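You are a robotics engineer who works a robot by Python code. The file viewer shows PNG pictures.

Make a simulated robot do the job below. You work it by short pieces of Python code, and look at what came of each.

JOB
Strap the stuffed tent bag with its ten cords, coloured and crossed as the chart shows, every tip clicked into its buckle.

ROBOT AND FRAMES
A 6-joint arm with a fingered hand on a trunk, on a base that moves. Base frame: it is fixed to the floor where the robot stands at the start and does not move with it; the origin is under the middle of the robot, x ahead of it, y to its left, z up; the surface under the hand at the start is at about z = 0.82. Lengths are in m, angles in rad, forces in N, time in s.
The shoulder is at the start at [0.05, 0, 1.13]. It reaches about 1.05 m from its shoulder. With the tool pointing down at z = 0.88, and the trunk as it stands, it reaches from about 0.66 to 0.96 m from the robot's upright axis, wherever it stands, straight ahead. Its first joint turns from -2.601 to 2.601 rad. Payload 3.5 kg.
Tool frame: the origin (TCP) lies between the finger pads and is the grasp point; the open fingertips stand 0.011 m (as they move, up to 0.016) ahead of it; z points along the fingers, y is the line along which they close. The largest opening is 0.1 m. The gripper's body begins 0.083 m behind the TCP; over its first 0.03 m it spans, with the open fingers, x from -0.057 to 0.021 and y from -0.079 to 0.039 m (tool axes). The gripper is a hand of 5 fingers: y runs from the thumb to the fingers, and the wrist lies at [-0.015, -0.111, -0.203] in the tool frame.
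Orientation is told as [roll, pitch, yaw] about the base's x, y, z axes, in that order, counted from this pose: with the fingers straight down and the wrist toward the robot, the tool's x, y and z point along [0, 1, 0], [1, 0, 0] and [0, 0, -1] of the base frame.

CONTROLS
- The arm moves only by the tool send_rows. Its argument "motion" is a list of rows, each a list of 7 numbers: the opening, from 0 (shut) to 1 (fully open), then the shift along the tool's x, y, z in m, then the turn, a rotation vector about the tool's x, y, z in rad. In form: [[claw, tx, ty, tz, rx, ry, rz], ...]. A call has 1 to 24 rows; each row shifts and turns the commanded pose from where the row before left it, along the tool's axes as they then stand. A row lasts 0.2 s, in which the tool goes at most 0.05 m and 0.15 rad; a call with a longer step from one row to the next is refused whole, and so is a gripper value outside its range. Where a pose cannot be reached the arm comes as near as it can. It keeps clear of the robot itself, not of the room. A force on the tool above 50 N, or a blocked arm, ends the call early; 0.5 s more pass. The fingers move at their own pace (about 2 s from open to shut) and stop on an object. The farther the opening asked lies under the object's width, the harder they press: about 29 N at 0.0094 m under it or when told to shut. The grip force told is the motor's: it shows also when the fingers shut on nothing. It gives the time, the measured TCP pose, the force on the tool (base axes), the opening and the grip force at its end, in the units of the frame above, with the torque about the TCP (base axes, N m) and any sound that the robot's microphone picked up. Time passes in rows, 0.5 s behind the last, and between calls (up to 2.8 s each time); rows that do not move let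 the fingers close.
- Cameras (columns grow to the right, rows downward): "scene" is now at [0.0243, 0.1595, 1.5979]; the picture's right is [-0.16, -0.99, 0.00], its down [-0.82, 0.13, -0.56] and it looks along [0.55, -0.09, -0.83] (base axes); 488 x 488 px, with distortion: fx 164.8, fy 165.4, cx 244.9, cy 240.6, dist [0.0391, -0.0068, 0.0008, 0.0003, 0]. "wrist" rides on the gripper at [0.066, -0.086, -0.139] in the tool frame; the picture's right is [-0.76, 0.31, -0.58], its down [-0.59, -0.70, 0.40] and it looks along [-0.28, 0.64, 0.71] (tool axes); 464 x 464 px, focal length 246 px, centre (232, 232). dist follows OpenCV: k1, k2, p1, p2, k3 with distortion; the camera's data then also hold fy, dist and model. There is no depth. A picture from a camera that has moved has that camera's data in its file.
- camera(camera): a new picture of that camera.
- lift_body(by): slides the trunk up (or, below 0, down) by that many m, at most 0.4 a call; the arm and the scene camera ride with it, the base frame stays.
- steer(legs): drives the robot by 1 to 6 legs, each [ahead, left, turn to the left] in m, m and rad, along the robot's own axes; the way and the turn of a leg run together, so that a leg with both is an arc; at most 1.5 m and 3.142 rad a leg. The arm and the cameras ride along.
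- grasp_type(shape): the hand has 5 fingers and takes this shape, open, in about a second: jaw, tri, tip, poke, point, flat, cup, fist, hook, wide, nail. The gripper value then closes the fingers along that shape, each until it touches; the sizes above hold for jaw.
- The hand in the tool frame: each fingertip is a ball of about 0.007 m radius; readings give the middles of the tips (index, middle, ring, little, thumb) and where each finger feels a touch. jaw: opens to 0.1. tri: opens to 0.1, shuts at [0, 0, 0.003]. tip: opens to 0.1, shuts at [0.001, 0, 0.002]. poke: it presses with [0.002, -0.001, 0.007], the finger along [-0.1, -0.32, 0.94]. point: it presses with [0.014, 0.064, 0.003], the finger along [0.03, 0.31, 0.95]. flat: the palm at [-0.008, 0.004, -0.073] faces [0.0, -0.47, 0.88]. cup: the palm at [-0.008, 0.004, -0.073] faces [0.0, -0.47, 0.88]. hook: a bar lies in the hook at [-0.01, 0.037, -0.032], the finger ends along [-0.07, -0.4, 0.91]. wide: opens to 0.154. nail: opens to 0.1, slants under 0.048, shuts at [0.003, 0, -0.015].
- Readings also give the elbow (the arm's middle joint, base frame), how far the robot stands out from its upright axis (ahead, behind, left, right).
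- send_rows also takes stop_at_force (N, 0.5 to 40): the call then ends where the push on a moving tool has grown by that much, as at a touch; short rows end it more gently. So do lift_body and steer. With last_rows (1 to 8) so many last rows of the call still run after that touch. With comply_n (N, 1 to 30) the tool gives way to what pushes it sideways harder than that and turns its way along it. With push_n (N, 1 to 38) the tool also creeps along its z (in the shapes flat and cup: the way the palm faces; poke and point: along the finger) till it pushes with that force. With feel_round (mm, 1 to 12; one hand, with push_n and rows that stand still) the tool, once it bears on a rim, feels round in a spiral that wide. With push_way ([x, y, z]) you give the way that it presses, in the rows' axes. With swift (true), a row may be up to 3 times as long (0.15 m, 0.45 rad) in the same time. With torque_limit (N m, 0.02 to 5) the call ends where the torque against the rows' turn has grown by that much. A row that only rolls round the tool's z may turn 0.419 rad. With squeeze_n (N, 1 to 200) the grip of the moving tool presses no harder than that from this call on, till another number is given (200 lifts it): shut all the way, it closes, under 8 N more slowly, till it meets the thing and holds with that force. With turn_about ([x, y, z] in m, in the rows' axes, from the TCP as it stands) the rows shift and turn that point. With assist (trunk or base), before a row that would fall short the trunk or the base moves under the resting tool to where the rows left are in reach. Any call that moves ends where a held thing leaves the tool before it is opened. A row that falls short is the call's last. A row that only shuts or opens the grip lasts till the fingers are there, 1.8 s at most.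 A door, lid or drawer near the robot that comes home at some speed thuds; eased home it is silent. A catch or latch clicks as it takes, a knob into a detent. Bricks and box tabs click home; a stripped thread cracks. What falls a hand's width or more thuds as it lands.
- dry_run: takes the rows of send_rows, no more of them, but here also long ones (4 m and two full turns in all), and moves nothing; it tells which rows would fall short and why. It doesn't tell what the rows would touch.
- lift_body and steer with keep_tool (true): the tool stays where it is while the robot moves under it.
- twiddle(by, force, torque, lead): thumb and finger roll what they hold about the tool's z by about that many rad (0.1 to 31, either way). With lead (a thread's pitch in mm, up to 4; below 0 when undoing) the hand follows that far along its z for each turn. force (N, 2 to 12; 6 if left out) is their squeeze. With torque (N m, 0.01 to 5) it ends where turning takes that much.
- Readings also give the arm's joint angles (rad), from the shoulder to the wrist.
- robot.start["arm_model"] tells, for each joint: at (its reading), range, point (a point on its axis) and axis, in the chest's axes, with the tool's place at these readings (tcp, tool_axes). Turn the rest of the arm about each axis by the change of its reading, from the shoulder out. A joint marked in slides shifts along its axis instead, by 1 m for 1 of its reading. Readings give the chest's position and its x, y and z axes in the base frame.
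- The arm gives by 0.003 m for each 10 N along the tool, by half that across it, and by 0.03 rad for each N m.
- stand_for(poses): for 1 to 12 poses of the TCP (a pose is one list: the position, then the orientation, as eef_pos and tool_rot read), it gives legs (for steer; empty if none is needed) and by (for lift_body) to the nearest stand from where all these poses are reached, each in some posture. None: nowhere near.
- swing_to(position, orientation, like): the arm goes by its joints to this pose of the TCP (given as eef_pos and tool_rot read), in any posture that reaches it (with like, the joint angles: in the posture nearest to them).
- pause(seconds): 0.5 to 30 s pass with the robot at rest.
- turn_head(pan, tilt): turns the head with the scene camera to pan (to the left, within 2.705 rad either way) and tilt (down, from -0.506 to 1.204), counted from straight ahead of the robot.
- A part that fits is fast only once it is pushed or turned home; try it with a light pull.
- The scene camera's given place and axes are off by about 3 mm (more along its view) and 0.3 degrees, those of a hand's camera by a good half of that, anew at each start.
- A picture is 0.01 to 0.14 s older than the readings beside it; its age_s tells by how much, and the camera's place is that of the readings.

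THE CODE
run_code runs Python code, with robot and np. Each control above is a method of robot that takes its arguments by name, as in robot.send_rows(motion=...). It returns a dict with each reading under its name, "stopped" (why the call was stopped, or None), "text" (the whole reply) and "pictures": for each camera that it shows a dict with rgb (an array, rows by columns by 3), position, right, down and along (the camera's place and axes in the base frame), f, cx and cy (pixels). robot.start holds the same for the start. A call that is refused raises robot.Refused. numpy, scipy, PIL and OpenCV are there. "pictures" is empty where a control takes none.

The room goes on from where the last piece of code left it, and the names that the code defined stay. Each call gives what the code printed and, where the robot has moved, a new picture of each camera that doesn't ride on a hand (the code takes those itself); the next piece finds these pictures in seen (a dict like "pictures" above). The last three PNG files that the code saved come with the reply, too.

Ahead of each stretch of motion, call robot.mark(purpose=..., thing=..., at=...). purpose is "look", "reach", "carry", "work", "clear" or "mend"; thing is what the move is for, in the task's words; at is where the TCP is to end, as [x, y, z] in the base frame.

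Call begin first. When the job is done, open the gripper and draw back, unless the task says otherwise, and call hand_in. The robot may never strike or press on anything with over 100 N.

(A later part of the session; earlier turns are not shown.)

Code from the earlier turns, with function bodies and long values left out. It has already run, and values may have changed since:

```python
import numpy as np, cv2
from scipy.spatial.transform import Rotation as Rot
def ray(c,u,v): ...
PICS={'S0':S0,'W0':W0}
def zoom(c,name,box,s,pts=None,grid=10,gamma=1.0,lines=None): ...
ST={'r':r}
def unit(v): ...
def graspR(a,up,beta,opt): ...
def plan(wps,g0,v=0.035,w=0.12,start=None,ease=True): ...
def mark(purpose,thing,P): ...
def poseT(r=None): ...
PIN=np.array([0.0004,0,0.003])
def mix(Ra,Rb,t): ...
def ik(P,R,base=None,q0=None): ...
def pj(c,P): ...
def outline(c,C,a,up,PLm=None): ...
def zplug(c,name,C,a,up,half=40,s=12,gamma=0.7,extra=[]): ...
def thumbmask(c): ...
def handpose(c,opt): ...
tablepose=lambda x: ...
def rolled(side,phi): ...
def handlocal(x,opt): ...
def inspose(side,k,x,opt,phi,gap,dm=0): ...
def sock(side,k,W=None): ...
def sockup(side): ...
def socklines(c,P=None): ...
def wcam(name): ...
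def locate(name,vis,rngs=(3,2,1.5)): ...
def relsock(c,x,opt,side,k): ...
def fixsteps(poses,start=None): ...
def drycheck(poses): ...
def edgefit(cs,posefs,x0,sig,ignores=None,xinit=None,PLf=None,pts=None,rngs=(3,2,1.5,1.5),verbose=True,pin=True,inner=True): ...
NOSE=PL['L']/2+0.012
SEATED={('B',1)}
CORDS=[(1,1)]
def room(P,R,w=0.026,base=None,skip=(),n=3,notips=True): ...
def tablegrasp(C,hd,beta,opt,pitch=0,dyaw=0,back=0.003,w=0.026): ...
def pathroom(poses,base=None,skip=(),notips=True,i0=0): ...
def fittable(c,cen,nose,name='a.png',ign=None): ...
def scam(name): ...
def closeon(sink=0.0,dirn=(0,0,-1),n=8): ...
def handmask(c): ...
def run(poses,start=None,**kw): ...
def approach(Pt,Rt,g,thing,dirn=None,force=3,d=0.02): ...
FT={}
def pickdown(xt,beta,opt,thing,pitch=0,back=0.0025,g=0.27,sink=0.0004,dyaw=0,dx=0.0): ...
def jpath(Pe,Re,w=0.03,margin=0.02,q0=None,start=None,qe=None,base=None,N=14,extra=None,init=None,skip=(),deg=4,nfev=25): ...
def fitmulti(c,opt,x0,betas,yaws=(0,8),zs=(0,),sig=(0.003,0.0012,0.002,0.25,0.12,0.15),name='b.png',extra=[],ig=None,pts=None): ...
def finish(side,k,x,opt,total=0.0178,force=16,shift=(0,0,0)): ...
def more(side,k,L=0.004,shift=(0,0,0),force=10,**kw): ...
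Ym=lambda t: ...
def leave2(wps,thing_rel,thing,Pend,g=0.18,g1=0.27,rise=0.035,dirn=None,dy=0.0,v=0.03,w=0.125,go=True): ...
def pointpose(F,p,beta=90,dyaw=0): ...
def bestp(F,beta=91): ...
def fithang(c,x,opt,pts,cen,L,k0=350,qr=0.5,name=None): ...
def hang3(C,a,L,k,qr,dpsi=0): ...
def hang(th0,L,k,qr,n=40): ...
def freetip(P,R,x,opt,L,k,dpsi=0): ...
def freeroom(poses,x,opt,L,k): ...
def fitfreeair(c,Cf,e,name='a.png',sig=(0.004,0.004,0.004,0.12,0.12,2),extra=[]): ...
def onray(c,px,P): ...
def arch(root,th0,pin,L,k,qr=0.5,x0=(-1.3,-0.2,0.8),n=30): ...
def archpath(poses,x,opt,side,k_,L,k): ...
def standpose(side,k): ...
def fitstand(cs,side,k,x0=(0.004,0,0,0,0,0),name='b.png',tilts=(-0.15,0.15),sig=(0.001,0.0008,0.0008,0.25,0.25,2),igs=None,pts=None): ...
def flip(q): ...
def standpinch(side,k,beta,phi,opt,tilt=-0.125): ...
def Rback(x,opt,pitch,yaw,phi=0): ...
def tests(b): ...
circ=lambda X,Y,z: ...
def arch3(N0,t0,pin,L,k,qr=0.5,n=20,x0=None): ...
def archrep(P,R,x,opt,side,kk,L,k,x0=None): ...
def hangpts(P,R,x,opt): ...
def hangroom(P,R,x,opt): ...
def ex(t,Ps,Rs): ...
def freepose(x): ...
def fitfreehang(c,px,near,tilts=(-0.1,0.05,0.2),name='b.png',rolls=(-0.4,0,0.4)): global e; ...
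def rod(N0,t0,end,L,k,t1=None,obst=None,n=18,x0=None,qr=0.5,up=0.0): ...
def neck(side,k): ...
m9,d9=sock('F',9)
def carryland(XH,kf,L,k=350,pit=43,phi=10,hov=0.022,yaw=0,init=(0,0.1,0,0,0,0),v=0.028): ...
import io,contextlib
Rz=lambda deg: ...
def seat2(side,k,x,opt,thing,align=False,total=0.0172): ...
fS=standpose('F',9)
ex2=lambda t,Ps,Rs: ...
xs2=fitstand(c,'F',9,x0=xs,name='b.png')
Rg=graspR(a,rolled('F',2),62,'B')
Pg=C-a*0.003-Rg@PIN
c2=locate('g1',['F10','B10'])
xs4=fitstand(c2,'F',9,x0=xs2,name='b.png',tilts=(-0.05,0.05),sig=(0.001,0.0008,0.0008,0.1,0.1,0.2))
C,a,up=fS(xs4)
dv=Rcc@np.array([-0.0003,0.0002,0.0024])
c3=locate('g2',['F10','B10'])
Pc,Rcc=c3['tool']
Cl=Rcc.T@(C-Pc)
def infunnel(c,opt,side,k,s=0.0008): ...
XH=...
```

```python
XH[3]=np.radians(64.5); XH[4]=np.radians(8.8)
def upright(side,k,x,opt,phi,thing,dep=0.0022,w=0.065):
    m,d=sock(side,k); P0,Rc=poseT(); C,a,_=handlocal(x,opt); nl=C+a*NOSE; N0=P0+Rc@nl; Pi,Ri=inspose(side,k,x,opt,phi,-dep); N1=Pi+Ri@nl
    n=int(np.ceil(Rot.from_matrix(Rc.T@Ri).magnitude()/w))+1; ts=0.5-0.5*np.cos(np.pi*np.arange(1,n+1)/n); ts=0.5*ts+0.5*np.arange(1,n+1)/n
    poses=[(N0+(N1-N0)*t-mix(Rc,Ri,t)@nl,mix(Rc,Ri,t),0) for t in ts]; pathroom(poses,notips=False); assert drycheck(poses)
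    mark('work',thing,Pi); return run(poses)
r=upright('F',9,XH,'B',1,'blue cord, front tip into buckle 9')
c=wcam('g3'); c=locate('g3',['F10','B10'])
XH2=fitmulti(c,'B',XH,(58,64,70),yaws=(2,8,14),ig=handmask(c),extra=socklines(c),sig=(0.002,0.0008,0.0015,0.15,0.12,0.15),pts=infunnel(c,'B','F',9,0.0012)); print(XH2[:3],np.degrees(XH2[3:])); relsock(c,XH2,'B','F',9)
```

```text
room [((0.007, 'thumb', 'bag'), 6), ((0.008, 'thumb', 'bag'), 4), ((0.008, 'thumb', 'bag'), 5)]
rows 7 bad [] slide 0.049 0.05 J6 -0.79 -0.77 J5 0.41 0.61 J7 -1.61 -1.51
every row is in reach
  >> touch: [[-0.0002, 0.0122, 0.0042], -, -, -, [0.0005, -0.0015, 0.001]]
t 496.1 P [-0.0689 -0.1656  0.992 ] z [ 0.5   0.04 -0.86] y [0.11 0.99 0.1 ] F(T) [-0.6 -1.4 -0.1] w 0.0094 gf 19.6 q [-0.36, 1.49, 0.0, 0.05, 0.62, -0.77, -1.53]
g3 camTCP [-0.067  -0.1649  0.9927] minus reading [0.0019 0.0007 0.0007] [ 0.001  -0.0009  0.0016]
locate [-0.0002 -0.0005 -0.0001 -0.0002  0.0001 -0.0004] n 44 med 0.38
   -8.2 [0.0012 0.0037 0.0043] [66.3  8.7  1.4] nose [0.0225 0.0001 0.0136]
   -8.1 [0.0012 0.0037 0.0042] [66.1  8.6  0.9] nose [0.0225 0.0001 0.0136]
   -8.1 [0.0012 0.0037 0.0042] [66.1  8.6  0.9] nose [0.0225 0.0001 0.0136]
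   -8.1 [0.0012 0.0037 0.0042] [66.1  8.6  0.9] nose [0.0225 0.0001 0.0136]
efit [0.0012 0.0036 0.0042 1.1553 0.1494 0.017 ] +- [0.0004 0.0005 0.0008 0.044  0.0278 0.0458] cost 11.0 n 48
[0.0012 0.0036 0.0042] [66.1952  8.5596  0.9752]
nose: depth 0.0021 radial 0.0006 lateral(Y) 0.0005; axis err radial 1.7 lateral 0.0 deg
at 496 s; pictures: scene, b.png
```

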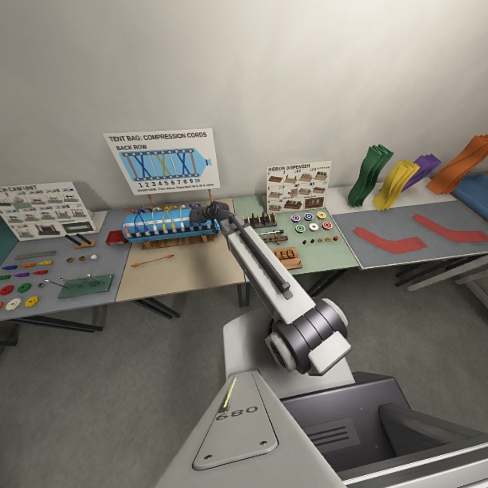

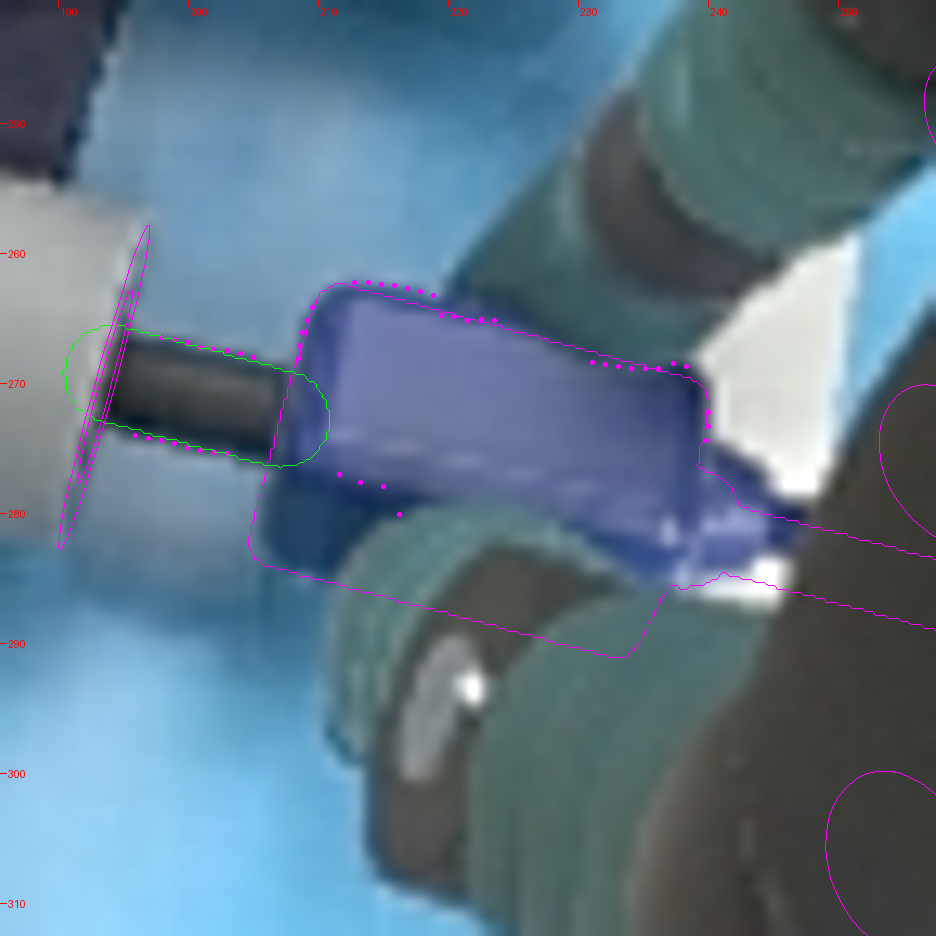

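```python
XH=XH2.copy(); mark('work','blue cord, front tip into buckle 9',poseT()[0]+d9*0.01); r=finish('F',9,XH,'B',total=0.0185,shift=-sockup('F')*0.0003+np.array([0,-0.0003,0])); print(r['fingertips'])
```

```text
>> touch: [[-0.0002, 0.0124, 0.0028], -, -, -, [-0.0022, -0.0011, 0.002]]
  >> heard: snap
t 498.6 P [-0.0754 -0.1661  0.9823] z [ 0.51  0.04 -0.86] y [0.11 0.99 0.11] F(T) [ 4.3 -1.8  8.7] w 0.009 gf 20.4 q [-0.37, 1.46, 0.0, 0.04, 0.64, -0.74, -1.54]
depth 0.0152
[[0.001, 0.0152, 0.0025], [-0.0078, -0.0164, -0.0495], [-0.0238, -0.0203, -0.0553], [-0.0329, -0.0171, -0.0631], [-0.0031, -0.0059, 0.0008]]
at 499 s; pictures: scene
```

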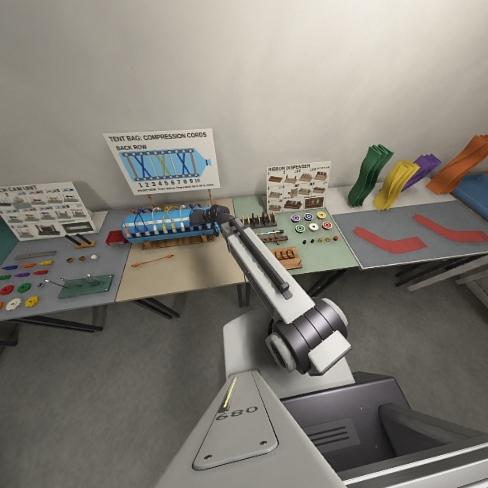

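```python
CORDS.append((9,8)); print(len(SEATED))
xO=fittable(PICS['g0'],(164,141),(156,147),name='a.png',ign=np.zeros((464,464),bool)); print(xO,FT['oR'])
Pg,Rg=tablegrasp(xO[:2],xO[2],43,'A',-3,back=0.0035,w=0.025); qg,ok=ik(Pg,Rg,None,np.array([-1.02,1.28,0,0.28,-0.96,-1.47,0.76])); print(qg,ok,room(Pg,Rg,0.025))
Pe=Pg+[0,0,0.04]; print(ik(Pe,Rg,None,qg),room(Pe,Rg,0.025))
P0,Rc=poseT(); st=ST['cmd']; Pa=P0+Rc[:,1]*0.0025-d9*0.001; P1=Pa+unit(-Rc[:,2]+[0,0,0.5])*0.04
PR=jpath(Pe,Rg,w=0.025,margin=0.03,start=(P1,Rc),qe=qg,N=20,deg=5)
body=fixsteps(plan([(P,R,0.25) for P,R in PR],0.25,v=0.038,w=0.135,start=(Pa,Rc)),(Pa,Rc))
q=None
for P,R,g in body: q,ok=ik(P,R,None,q); print(P.round(3),q[3:].round(3),ok,room(P,R,g/10,n=2,notips=False))
drycheck(body)
```

```text
18
efit [-0.1593  0.0424 -1.3975] +- [0.0001 0.0005 0.0208] cost 1.6 n 30
[-0.1593  0.0424 -1.3975] [-0.1585  0.0436 -1.3994]
[-1.0382  1.2833  0.      0.2993 -0.9559 -1.4873  0.7598] True [(0.021, 'index3', 'table'), (0.021, 'thumb3', 'table'), (0.031, 'thumb4', 'table')]
(array([-1.0383,  1.3332,  0.    ,  0.2889, -0.953 , -1.5161,  0.719 ]), True) [(0.025, 'knuckle', 'F4'), (0.033, 'curl', 'F4'), (0.037, 'palm', 'F4')]
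[-0.08  -0.165  1.012] [ 0.035  0.593 -0.785 -1.481] True [(0.012, 'index', 'plugF9'), (0.016, 'thumb', 'plugF9')]
[-0.102 -0.159  1.015] [ 0.025  0.476 -0.817 -1.335] True [(0.03, 'index', 'plugF9'), (0.03, 'thumb', 'plugF9')]
[-0.125 -0.144  0.998] [ 0.029  0.291 -0.864 -1.095] True [(0.031, 'index', 'F8'), (0.033, 'index', 'plugF8')]
[-0.143 -0.126  0.979] [ 0.041  0.124 -0.916 -0.866] True [(0.035, 'index', 'F8'), (0.039, 'curl', 'plugF8')]
[-0.158 -0.108  0.958] [ 0.059 -0.032 -0.971 -0.644] True [(0.038, 'curl', 'F8'), (0.039, 'curl', 'plugF8')]
[-0.169 -0.088  0.939] [ 0.08  -0.177 -1.029 -0.427] True [(0.031, 'curl', 'F7'), (0.037, 'curl', 'plugF7')]
[-0.177 -0.069  0.923] [ 0.104 -0.312 -1.089 -0.221] True [(0.032, 'curl', 'F7'), (0.041, 'knuckle', 'F6')]
[-0.182 -0.051  0.909] [ 0.129 -0.436 -1.15  -0.028] True [(0.034, 'curl', 'F6'), (0.036, 'knuckle', 'F6')]
[-0.185 -0.032  0.898] [ 0.154 -0.549 -1.213  0.151] True [(0.038, 'knuckle', 'F5'), (0.038, 'curl', 'F6')]
[-0.185 -0.014  0.89 ] [ 0.181 -0.655 -1.277  0.314] True [(0.034, 'knuckle', 'F5'), (0.041, 'curl', 'F5')]
[-0.181  0.005  0.883] [ 0.21  -0.752 -1.345  0.46 ] True [(0.035, 'knuckle', 'F5'), (0.04, 'curl', 'F5')]
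[-0.175  0.023  0.877] [ 0.242 -0.844 -1.418  0.588] True [(0.034, 'knuckle', 'F4'), (0.041, 'curl', 'F5')]
[-0.166  0.039  0.874] [ 0.271 -0.914 -1.48   0.676] True [(0.028, 'knuckle', 'F4'), (0.037, 'curl', 'F4')]
[-0.16   0.048  0.872] [ 0.289 -0.953 -1.516  0.719] True [(0.025, 'knuckle', 'F4'), (0.033, 'curl', 'F4')]
rows 14 bad [] slide 0.025 0.289 J6 -1.52 -0.79 J5 -0.95 0.59 J7 -1.48 0.72
every row is in reach
at 499 s; pictures: scene, a.png
```

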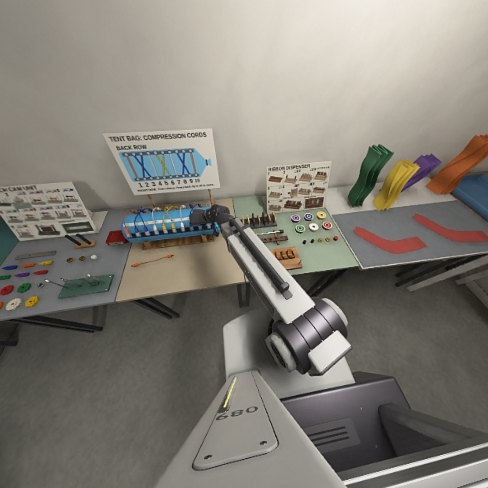

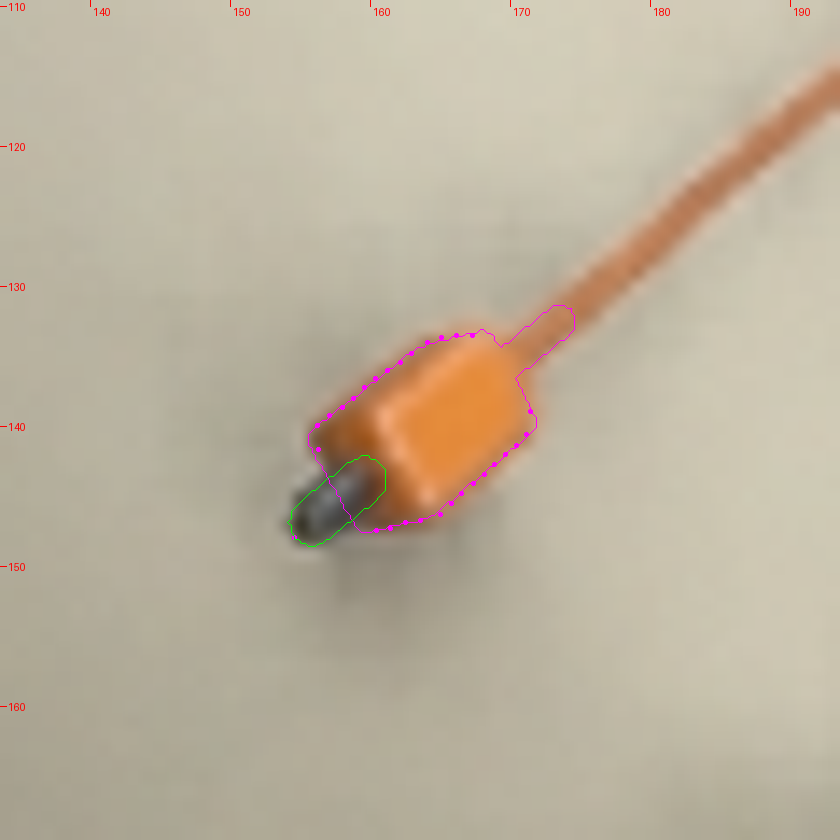

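```python
mark('clear','blue cord, front tip in buckle 9',P1); r=run([(Pa,Rc,0.25),(Pa,Rc,0.25)],start=st); print(r['fingertips'])
mark('reach','orange cord',Pg); r=run(body,start=(Pa,Rc))
c=wcam('o0'); zoom(c,'a.png',(0,0,464,464),2,lines=socklines(c)+outline(c,*tablepose(xO)))
xO2=edgefit(c,tablepose,xO,[0.004,0.004,0.06],thumbmask(c))
uv,_=pj(c,tablepose(xO2)[0]);u,v=np.round(uv[0]).astype(int); zoom(c,'b.png',(u-36,v-36,u+36,v+36),12,pts=ST['E'][0],lines=outline(c,*tablepose(xO2)),gamma=0.7)
s=scam('o0s'); zoom(s,'c.png',(165,190,225,240),16)
```

```text
t 499.6 P [-0.0745 -0.1626  0.9837] z [ 0.51  0.04 -0.86] y [0.11 0.99 0.11] F(T) [-0.3  0.9 -0.5] w 0.0245 gf 0.1 q [-0.38, 1.47, 0.0, 0.04, 0.63, -0.74, -1.53]
[[0.0002, 0.0213, 0.0038], [-0.0081, -0.016, -0.0479], [-0.0234, -0.0201, -0.0532], [-0.0314, -0.0169, -0.0617], [-0.0028, -0.0131, 0.0012]]
t 502.9 P [-0.1579  0.049   0.8721] z [ 0.09 -0.72 -0.68] y [ 0.98  0.17 -0.05] F(T) [ 0.  -0.5 -0.4] w 0.0245 gf 0.1 q [-1.03, 1.34, 0.0, 0.29, -0.95, -1.51, 0.72]
o0 camTCP [-0.1589  0.0486  0.8728] minus reading [-0.001  -0.0004  0.0007] [ 0.003  -0.0014  0.0001]
efit [-0.1593  0.0413 -1.4036] +- [0.0001 0.0001 0.0096] cost 4.4 n 69
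at 503 s; pictures: scene, a.png, b.png, c.png
```

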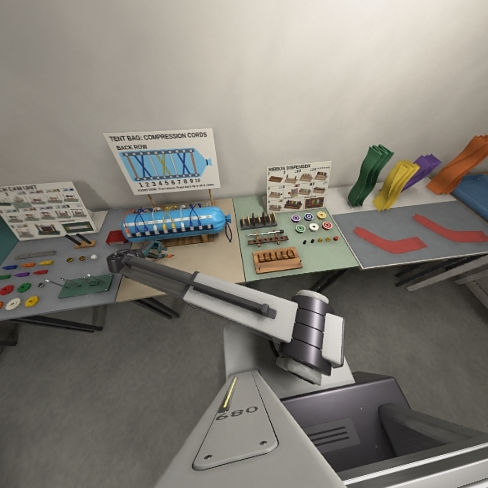

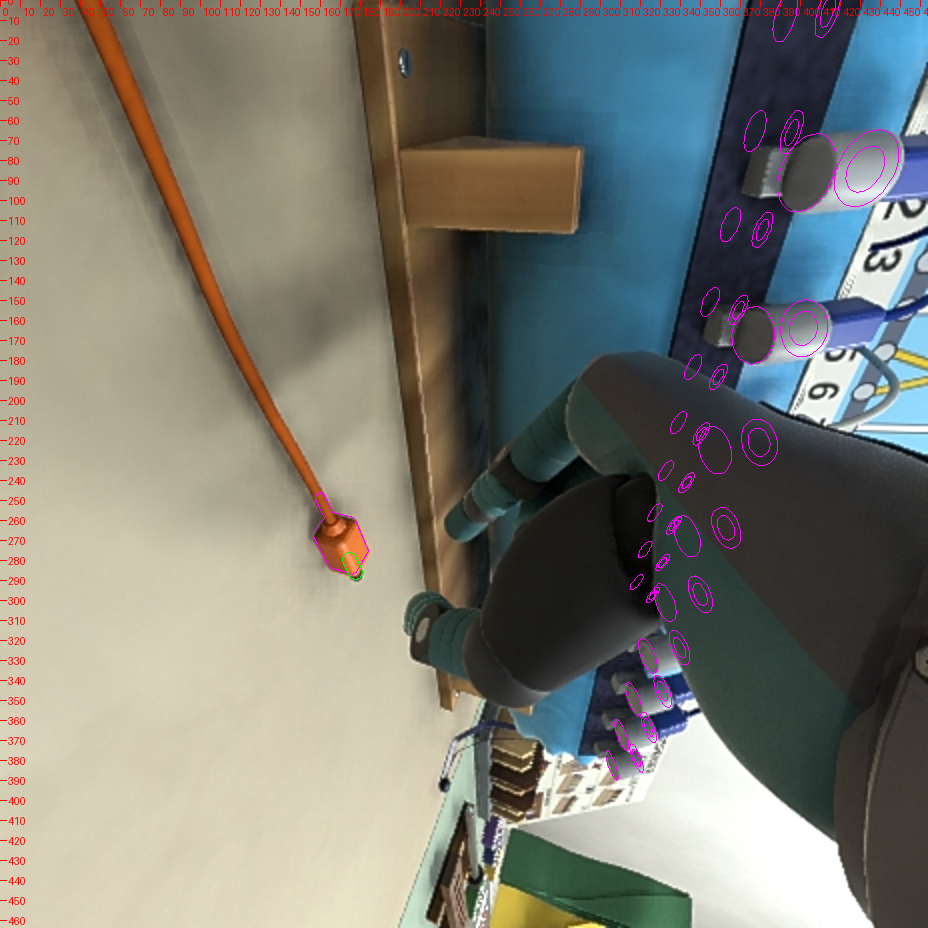

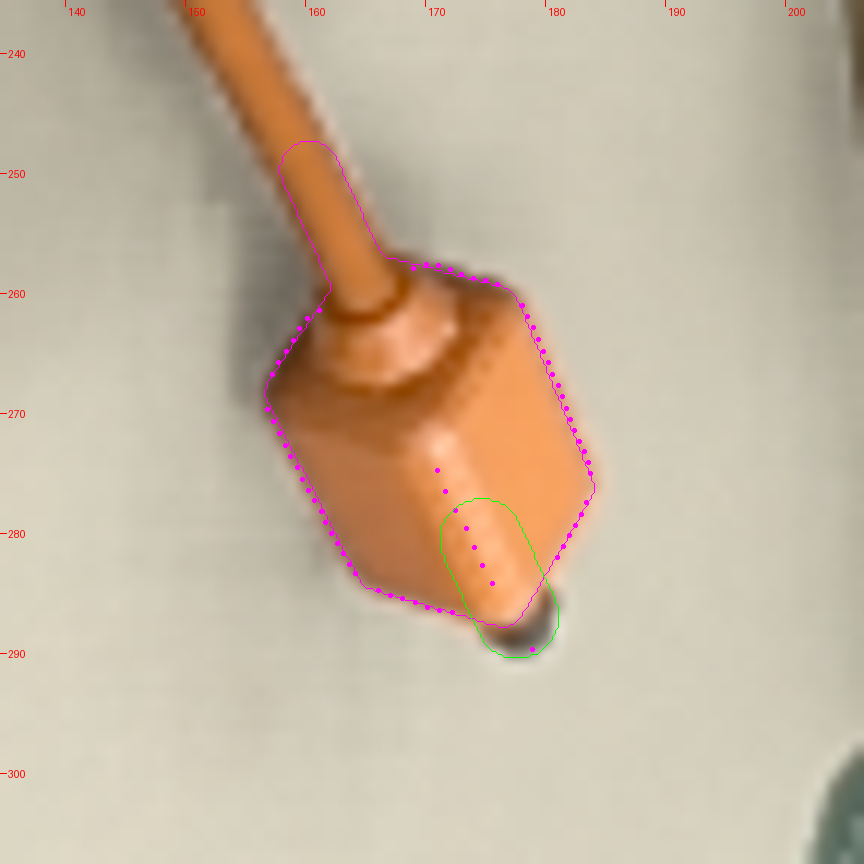

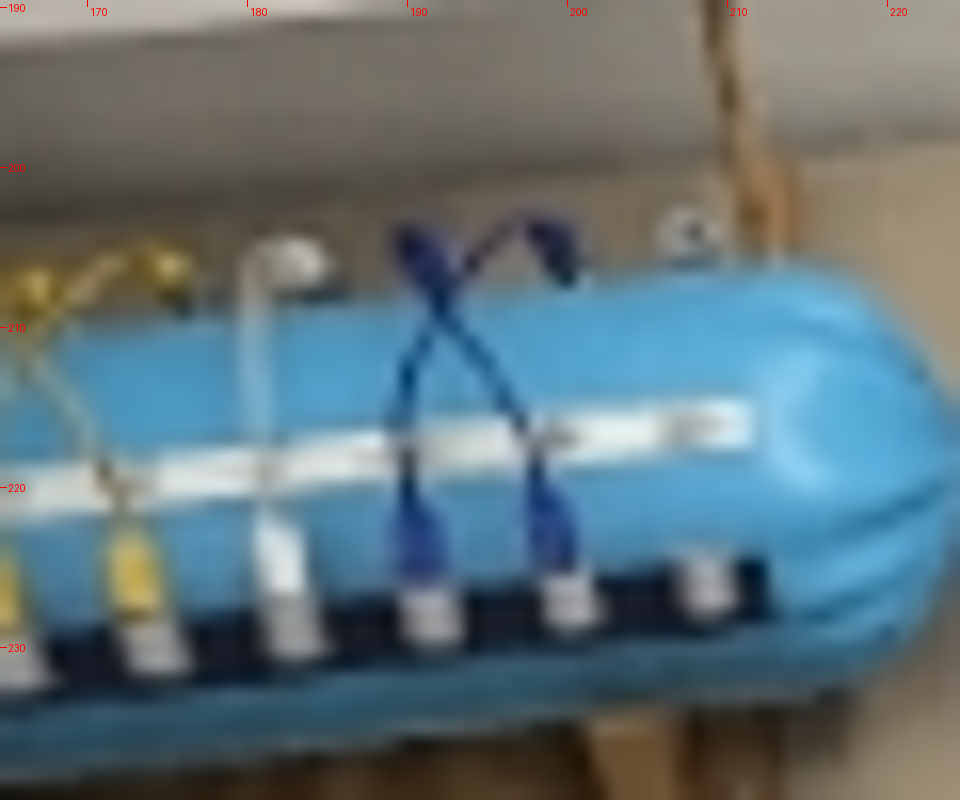

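```python
Cl=pickdown(xO2,43,'A','orange cord',-2.5,back=0.003,g=0.25,sink=0.0002)
c=wcam('o1'); Pc,Rcc=c['tool']; Cl=Rcc.T@(tablepose(xO2)[0]-Pc); ft=np.array(ST['r']['fingertips']); ym=(ft[0,1]+ft[4,1])/2+0.0004; print('by camera',Cl,ym)
XH=fitmulti(c,'A',[Cl[0],ym,Cl[2],np.radians(44),0,0],(38,44,50),yaws=(-6,0,6),ig=handmask(c))
print(XH[:3],np.degrees(XH[3:]))
```

```text
rows 15 bad [] slide 0.29 0.3 J6 -1.51 -1.49 J5 -0.96 -0.96 J7 0.73 0.77
  >> touch: [[0.0026, 0.0249, 0.0112], -, -, -, -]
  >> stopped in row 15: the force on the tool changed by as much as was asked; the commanded pose now lies on the row's line, as far along as the tool got
t 506.4 P [-0.1604  0.0468  0.8309] z [ 0.09 -0.73 -0.68] y [ 0.99  0.16 -0.05] F(T) [-0.1 -0.2  2.4] w 0.0246 gf 0.0 q [-1.03, 1.28, 0.0, 0.3, -0.96, -1.49, 0.77]
plug in tool [-0.0005  0.0004  0.0071]
  >> mean force: [0.27, 0.07, 1.4]
  >> touch: [[0.0008, 0.0099, 0.0039], -, -, -, [0.0001, -0.0053, 0.0027]]
t 509.1 P [-0.1602  0.0463  0.831 ] z [ 0.09 -0.73 -0.68] y [ 0.99  0.16 -0.05] F(T) [0.6 0.9 0.6] w 0.0086 gf 8.9 q [-1.03, 1.28, 0.0, 0.3, -0.96, -1.49, 0.76]
[[0.001, 0.0138, 0.0032], [-0.0086, -0.016, -0.0462], [-0.0232, -0.0205, -0.0538], [-0.0319, -0.017, -0.0628], [0.0005, -0.0101, 0.0034]]
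o1 camTCP [-0.1611  0.0469  0.8302] minus reading [-0.0009  0.0006 -0.0008] [0.0023 0.001  0.0001]
by camera [-0.0012  0.0011  0.0068] 0.0022500000000000003
   -14.7 [-0.0008  0.0027  0.0056] [42.4  0.9  3.6] nose [-0.0166  0.0031  0.023 ]
   -14.4 [-0.0008  0.0028  0.0057] [42.3  1.   3.7] nose [-0.0166  0.0032  0.023 ]
   -14.4 [-0.0008  0.0028  0.0057] [42.3  1.   3.7] nose [-0.0166  0.0032  0.023 ]
   -14.4 [-0.0008  0.0028  0.0057] [42.3  1.   3.7] nose [-0.0166  0.0032  0.023 ]
efit [-0.0008  0.0028  0.0057  0.7378  0.0168  0.0651] +- [0.0005 0.0007 0.001  0.0152 0.0279 0.0288] cost 2.8 n 43
[-0.0008  0.0028  0.0057] [42.2736  0.961   3.73  ]
at 509 s; pictures: scene, b.png
```

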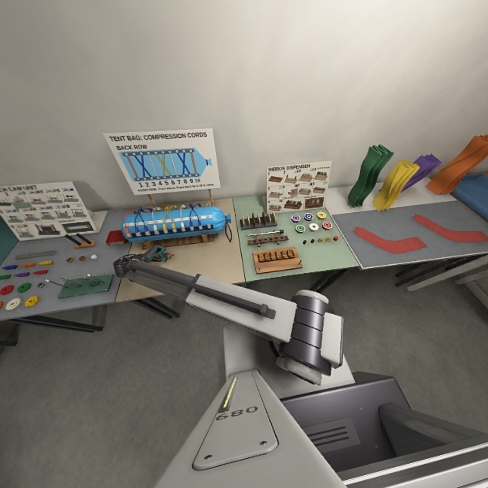

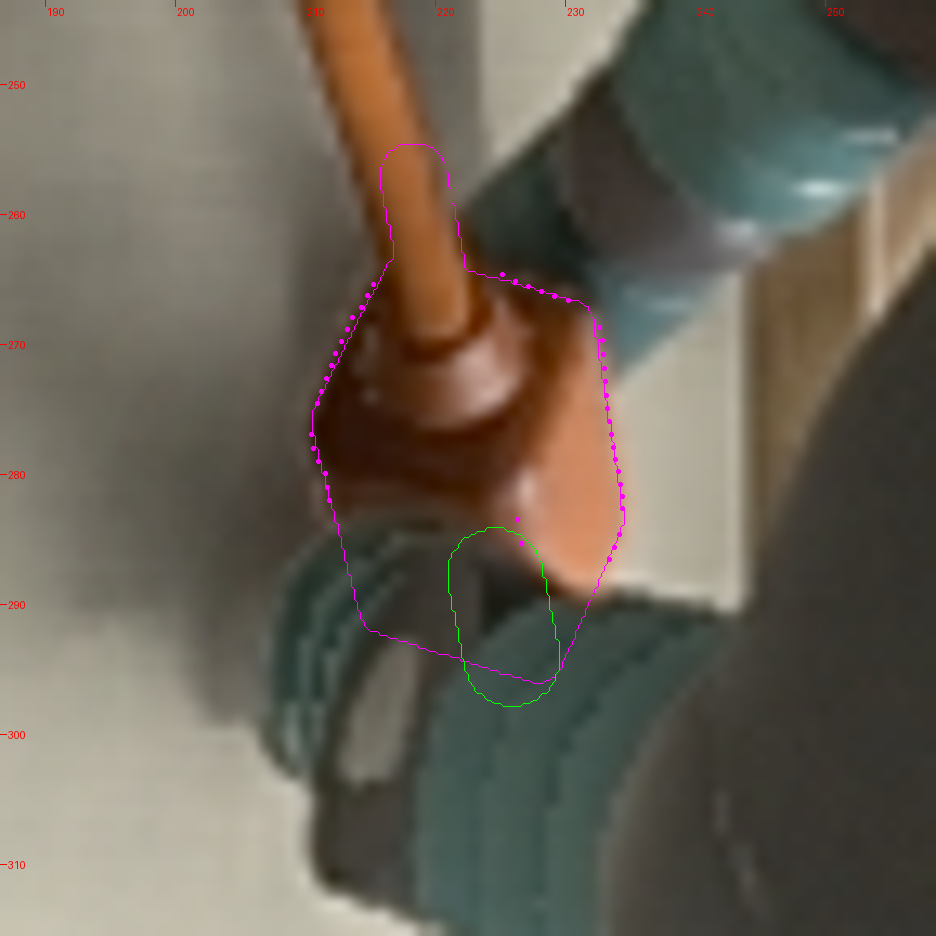

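```python
XHc=XH.copy(); XHc[3]+=np.radians(3.5)
poses,Pl=carryland(XHc,10,0.148,k=440,pit=43,phi=12,hov=0.021,v=0.026,init=(0,0.15,0,0,0,0)); print(len(poses))
```

```text
[-0.161  0.052  0.844] True pitch -3 hd -80 [ 0.301 -0.958 -1.51   0.756] [(0.033, 'thumb3', 'table')] (0.071, 'cradle') [-0.173  0.129  0.669]
[-0.164  0.047  0.866] True pitch -2 hd -77 [ 0.28  -0.946 -1.475  0.717] [(0.03, 'knuckle', 'F4')] (0.077, 'cradle') [-0.179  0.125  0.692]
[-0.166  0.032  0.886] True pitch 1 hd -73 [ 0.244 -0.907 -1.398  0.647] [(0.031, 'knuckle', 'F4')] (0.086, 'cradle') [-0.188  0.111  0.714]
[-0.165  0.019  0.907] True pitch 5 hd -69 [ 0.216 -0.844 -1.337  0.555] [(0.033, 'curl', 'F5')] (0.091, 'cradle') [-0.193  0.098  0.738]
[-0.161  0.006  0.928] True pitch 8 hd -65 [ 0.194 -0.763 -1.288  0.446] [(0.035, 'curl', 'F5')] (0.092, 'cradle') [-0.194  0.084  0.761]
[-0.155 -0.008  0.948] True pitch 11 hd -62 [ 0.176 -0.667 -1.25   0.325] [(0.031, 'index3', 'F5')] (0.089, 'F5') [-0.194  0.071  0.784]
[-0.147 -0.021  0.968] True pitch 15 hd -59 [ 0.162 -0.562 -1.221  0.196] [(0.033, 'index', 'F6')] (0.077, 'F5') [-0.192  0.057  0.807]
[-0.139 -0.035  0.987] True pitch 19 hd -56 [ 0.151 -0.45  -1.201  0.062] [(0.03, 'index', 'F6')] (0.071, 'F5') [-0.189  0.042  0.829]
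[-0.129 -0.048  1.005] True pitch 22 hd -52 [ 0.143 -0.333 -1.19  -0.073] [(0.036, 'index', 'F6')] (0.073, 'F6') [-0.185  0.027  0.85 ]
[-0.119 -0.063  1.023] True pitch 26 hd -48 [ 0.138 -0.214 -1.189 -0.208] [(0.039, 'index', 'plugF7')] (0.075, 'F6') [-0.181  0.01   0.871]
[-0.109 -0.078  1.04 ] True pitch 30 hd -44 [ 0.135 -0.095 -1.196 -0.34 ] [(0.04, 'index', 'plugF7')] (0.07, 'F6') [-0.177 -0.008  0.892]
[-0.098 -0.093  1.056] True pitch 33 hd -40 [ 0.134  0.024 -1.213 -0.469] [(0.05, 'index', 'plugF7')] (0.068, 'F6') [-0.172 -0.028  0.911]
[-0.086 -0.109  1.072] True pitch 36 hd -35 [ 0.136  0.14  -1.239 -0.593] [(0.059, 'index', 'cord8')] (0.061, 'F7') [-0.167 -0.05   0.929]
[-0.074 -0.126  1.086] True pitch 39 hd -30 [ 0.142  0.253 -1.273 -0.712] [(0.064, 'index', 'cord8')] (0.053, 'F7') [-0.161 -0.073  0.946]
[-0.061 -0.142  1.099] True pitch 41 hd -24 [ 0.15   0.359 -1.313 -0.825] [(0.071, 'index', 'cord8')] (0.051, 'F8') [-0.152 -0.099  0.961]
[-0.046 -0.159  1.109] True pitch 43 hd -18 [ 0.161  0.456 -1.355 -0.933] [(0.077, 'index', 'cord9')] (0.045, 'F8') [-0.142 -0.125  0.974]
[-0.029 -0.176  1.117] True pitch 44 hd -12 [ 0.175  0.542 -1.395 -1.034] [(0.084, 'index', 'cord9')] (0.037, 'F9') [-0.128 -0.152  0.982]
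[-0.011 -0.192  1.122] True pitch 44 hd -6 [ 0.191  0.616 -1.431 -1.128] [(0.093, 'index', 'cord9')] (0.028, 'F9') [-0.112 -0.178  0.988]
[ 0.004 -0.204  1.123] True pitch 43 hd -2 [ 0.203  0.667 -1.453 -1.199] [(0.099, 'index', 'cord8')] (0.016, 'F10') [-0.097 -0.197  0.989]
[ 0.013 -0.211  1.123] True pitch 43 hd -0 [ 0.211  0.694 -1.466 -1.238] [(0.102, 'index', 'cord8')] (0.01, 'F10') [-0.088 -0.208  0.989]
rows 20 bad [] slide 0.134 0.301 J6 -1.51 -1.19 J5 -0.96 0.69 J7 -1.24 0.76
every row is in reach
True
20
at 509 s; pictures: scene
```

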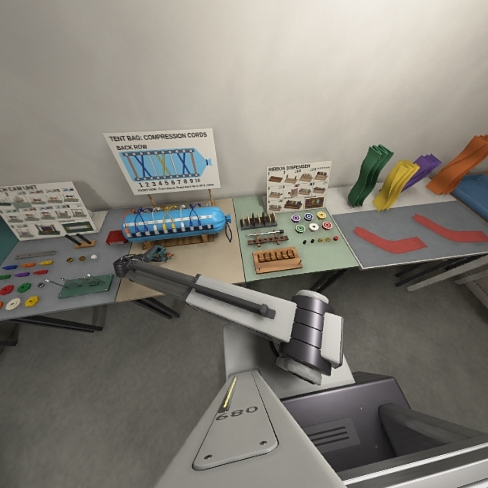

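```python
with contextlib.redirect_stdout(io.StringIO()) as f_: poses,Pl=carryland(XHc,10,0.148,k=440,pit=42,phi=15,hov=0.022,v=0.0225,init=(0,0.15,0,0,0,0))
print(f_.getvalue()[-330:]); assert len(poses)<=24 and f_.getvalue().strip().endswith('True')
mark('carry','orange cord',Pl); r=run(poses); print(r['fingertips'])
```

```text
0.698 -1.412 -1.197] [(0.102, 'index', 'cord8')] (0.016, 'F10') [-0.096 -0.199  0.99 ]
[ 0.013 -0.211  1.125] True pitch 42 hd -0 [ 0.201  0.723 -1.423 -1.231] [(0.104, 'index', 'cord8')] (0.011, 'F10') [-0.088 -0.208  0.99 ]
rows 22 bad [] slide 0.119 0.301 J6 -1.51 -1.14 J5 -0.96 0.72 J7 -1.23 0.76
every row is in reach
True

  >> touch: [[0.0012, 0.0113, 0.003], -, -, -, [0.0009, -0.0039, 0.0039]]
t 514.0 P [ 0.0135 -0.2136  1.1249] z [ 0.04  0.13 -0.99] y [0.14 0.98 0.13] F(T) [-0.   0.3  0.1] w 0.0101 gf 9.4 q [-0.18, 1.72, 0.0, 0.2, 0.72, -1.43, -1.24]
[[0.0014, 0.0147, 0.0032], [-0.008, -0.0158, -0.0487], [-0.0237, -0.0196, -0.0551], [-0.0319, -0.017, -0.0628], [0.002, -0.0092, 0.0023]]
at 514 s; pictures: scene
```

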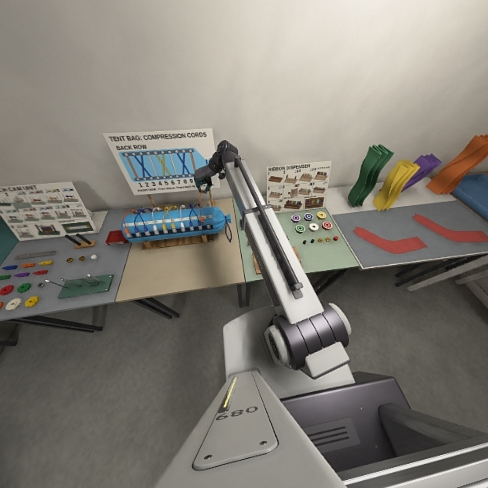

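```python
m10,d10=sock('F',10); c=wcam('o2'); zoom(c,'a.png',(0,0,464,464),2,lines=socklines(c))
```

```text
o2 camTCP [ 0.0133 -0.2108  1.1235] minus reading [-0.0002  0.0028 -0.0014] [-0.0007 -0.0009 -0.001 ]
at 516 s; pictures: a.png
```

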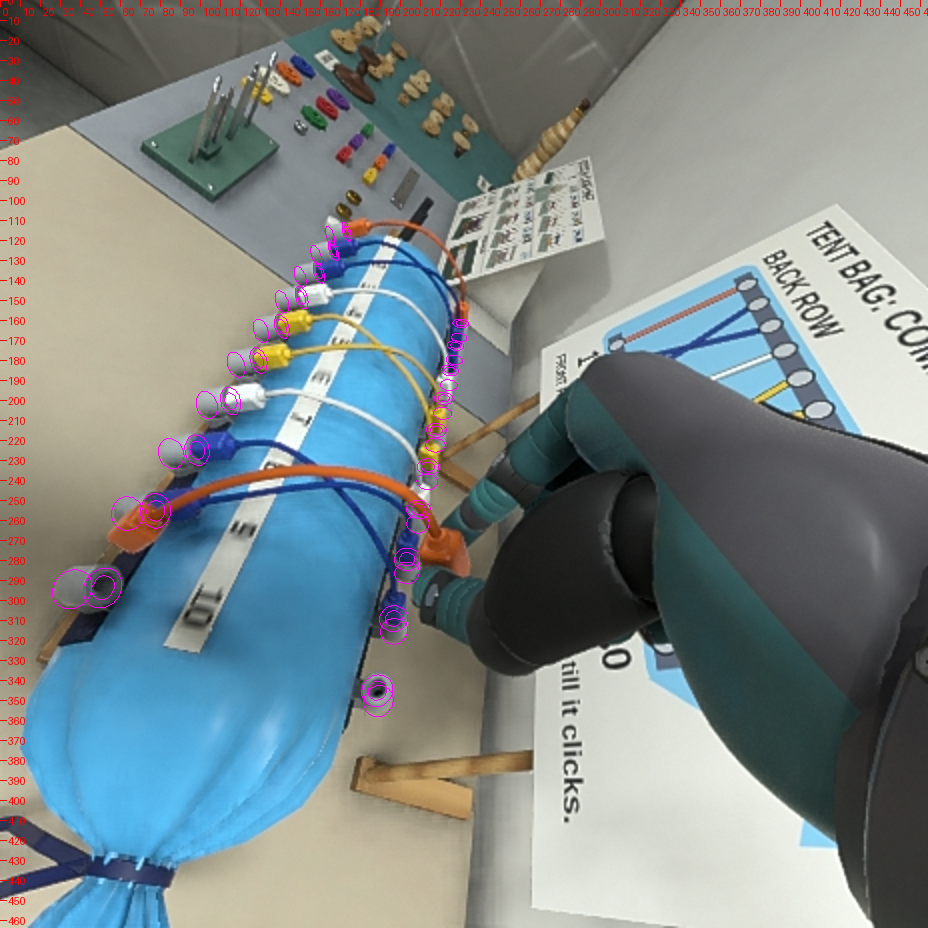

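```python
c=wcam('o3'); c=locate('o3',['B10','F10']); XH2=fitmulti(c,'A',XHc,(42,48,54),yaws=(-6,0,6),ig=handmask(c),name='c.png'); print(XH2[:3],np.degrees(XH2[3:]))
Nf,Cf,e,Q=freetip(*c['tool'],XH2,'A',0.148,440); print(Nf-m10)
zplug(c,'b.png',Cf,e,unit(np.cross(e,[0,1,0])),half=36,s=12,extra=socklines(c),gamma=0.8)
```

```text
o3 camTCP [ 0.0133 -0.2108  1.1235] minus reading [-0.0002  0.0028 -0.0014] [-0.0007 -0.0009 -0.001 ]
locate [ 0.0002 -0.0012  0.0002 -0.0014 -0.0006  0.    ] n 104 med 0.22
   -11.8 [0.0005 0.0028 0.0053] [46.4  0.3  5.1] nose [-0.0165  0.003   0.0215]
   -11.7 [0.0002 0.0028 0.0055] [47.6 -1.5  5.1] nose [-0.0171  0.0022  0.0214]
   -11.7 [0.0002 0.0028 0.0056] [47.6 -1.6  5. ] nose [-0.0171  0.0022  0.0214]
   -11.7 [0.0002 0.0029 0.0055] [47.6 -1.5  5.1] nose [-0.0171  0.0022  0.0214]
efit [ 0.0003  0.0028  0.0055  0.8303 -0.0235  0.0873] +- [0.0005 0.0008 0.0011 0.0234 0.0347 0.0387] cost 2.8 n 35
[0.0003 0.0028 0.0055] [47.574  -1.3487  5.0043]
[-0.0001  0.0052  0.0194]
at 516 s; pictures: c.png, b.png
```

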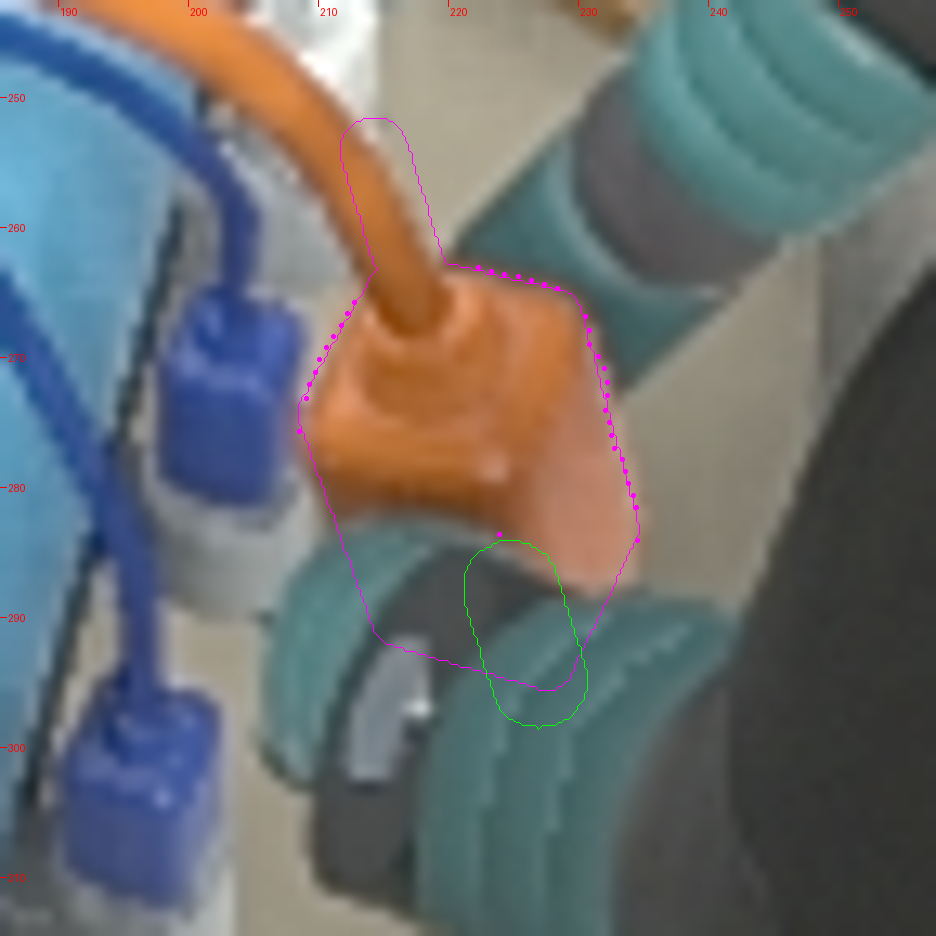

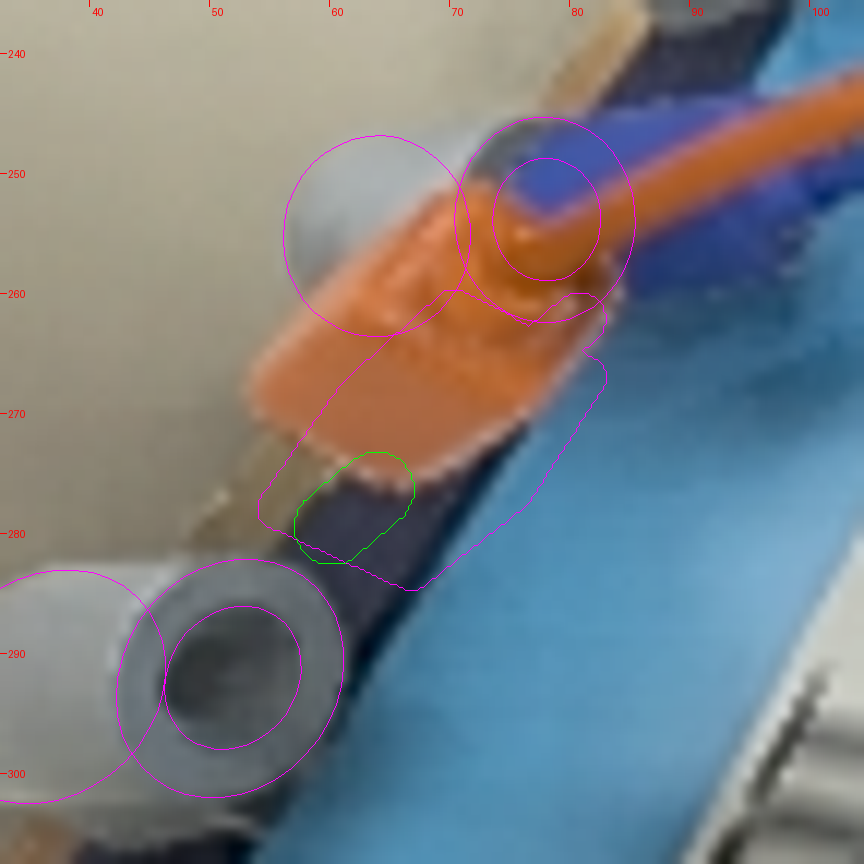

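```python
XH=XH2.copy(); cp=[(213,255),(204,246),(190,239.5),(170,236),(150,235.5),(130,238),(110,243),(90,251)]
v_,Cf,e=fithang(c,XH,'A',cp,(68.5,263),0.148)
Cq,aq,uq=fitfreehang(c,(68.5,263),Cf,tilts=(-0.25,-0.15,-0.05),rolls=(-0.2,0,0.2)); Nq=Cq+aq*NOSE; print('pin rel',Nq-m10,ray(c,*pj(c,Nq)[0][0])[1])
s=scam('o3s'); zoom(s,'a.png',(190,200,220,233),28,lines=socklines(s)+outline(s,Cq,aq,uq))
```

```text
k 406.3175729461113 dpsi -3.195656180704573 res [0.6 0.9 0.4 1.1 2.  2.4 1.9 0.7 0.2 2.5] free C [-0.0778 -0.1984  1.0161] rel [-0.0917  0.0103 -0.1025] dir [-0.1511  0.018  -0.9883]
-13.3 [-0.0782 -0.1992  1.0203] [-0.2019 -0.0519 -0.978 ] pin px [ 56.7 272.7] -3.0
-13.3 [-0.0782 -0.1993  1.0204] [-0.2028 -0.0513 -0.9779] pin px [ 56.7 272.7] -3.0
-13.2 [-0.0782 -0.1992  1.0203] [-0.2038 -0.0527 -0.9776] pin px [ 56.6 272.7] -3.0
pin rel [-0.0051  0.0077  0.0262] [-0.0432  0.3823 -0.923 ]
at 516 s; pictures: b.png, a.png
```

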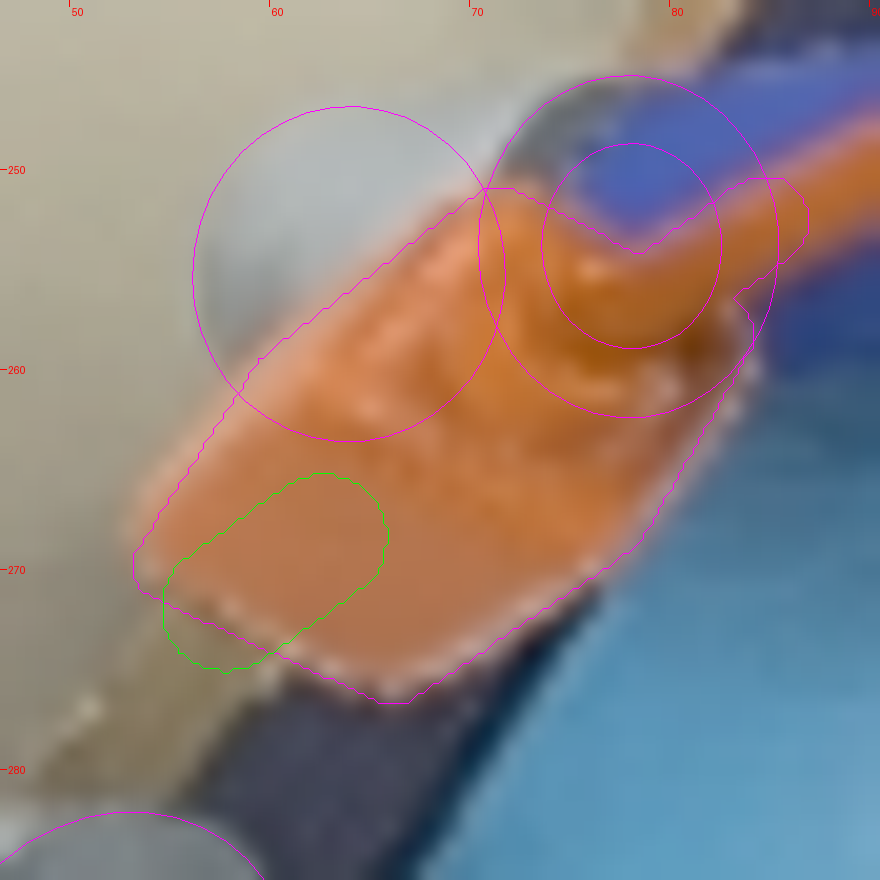

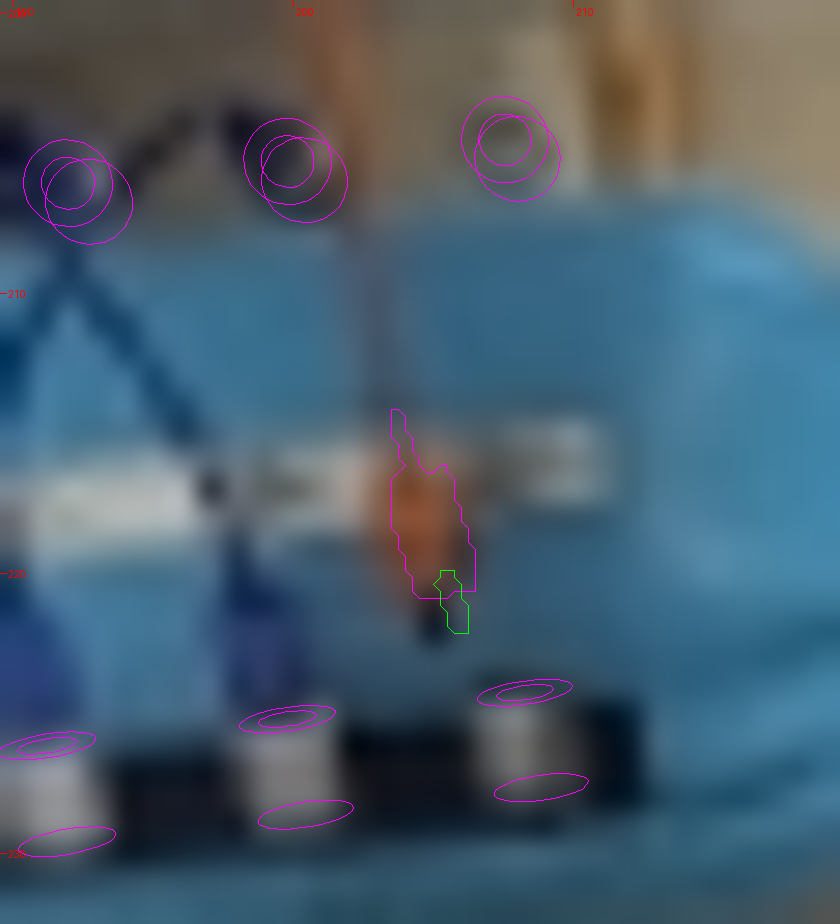

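```python
P0,Rc=ST['cmd']; dv=np.array([0.006,-0.0102,-0.015]); poses=plan([(P0+dv*[0.75,0.65,0.4],Rc,0),(P0+dv,Rc,0)],0,v=0.0028,start=(P0,Rc)); print(len(poses))
mark('carry','orange cord, free tip into the funnel of buckle 10',P0+dv); r=run(poses,start=(P0,Rc))
```

```text
9
  >> touch: [[0.0014, 0.0097, 0.0025], -, -, -, [0.0002, -0.0033, 0.0032]]
t 517.9 P [ 0.0208 -0.2233  1.1089] z [ 0.04  0.13 -0.99] y [0.14 0.98 0.13] F(T) [ 0.1  0.1 -1. ] w 0.0082 gf 8.6 q [-0.17, 1.7, 0.0, 0.21, 0.73, -1.42, -1.26]
at 518 s; pictures: scene
```

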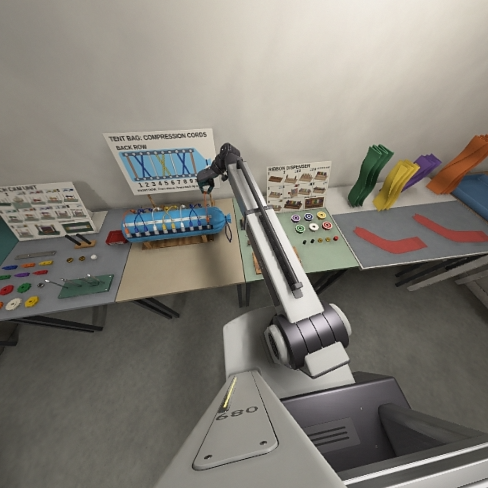

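```python
c=wcam('o4'); c=locate('o4',['B10']); zoom(c,'a.png',(40,240,90,290),18,gamma=0.7,grid=5,lines=socklines(c)); print(pj(c,m10)[0])
```

```text
o4 camTCP [ 0.022  -0.2218  1.1109] minus reading [0.0011 0.0015 0.002 ] [ 0.0019 -0.0009 -0.0007]
locate [-0.0005 -0.0007 -0.0005 -0.001   0.0009 -0.0002] n 57 med 0.14
[[ 52.7452 274.5637]]
at 519 s; pictures: a.png
```

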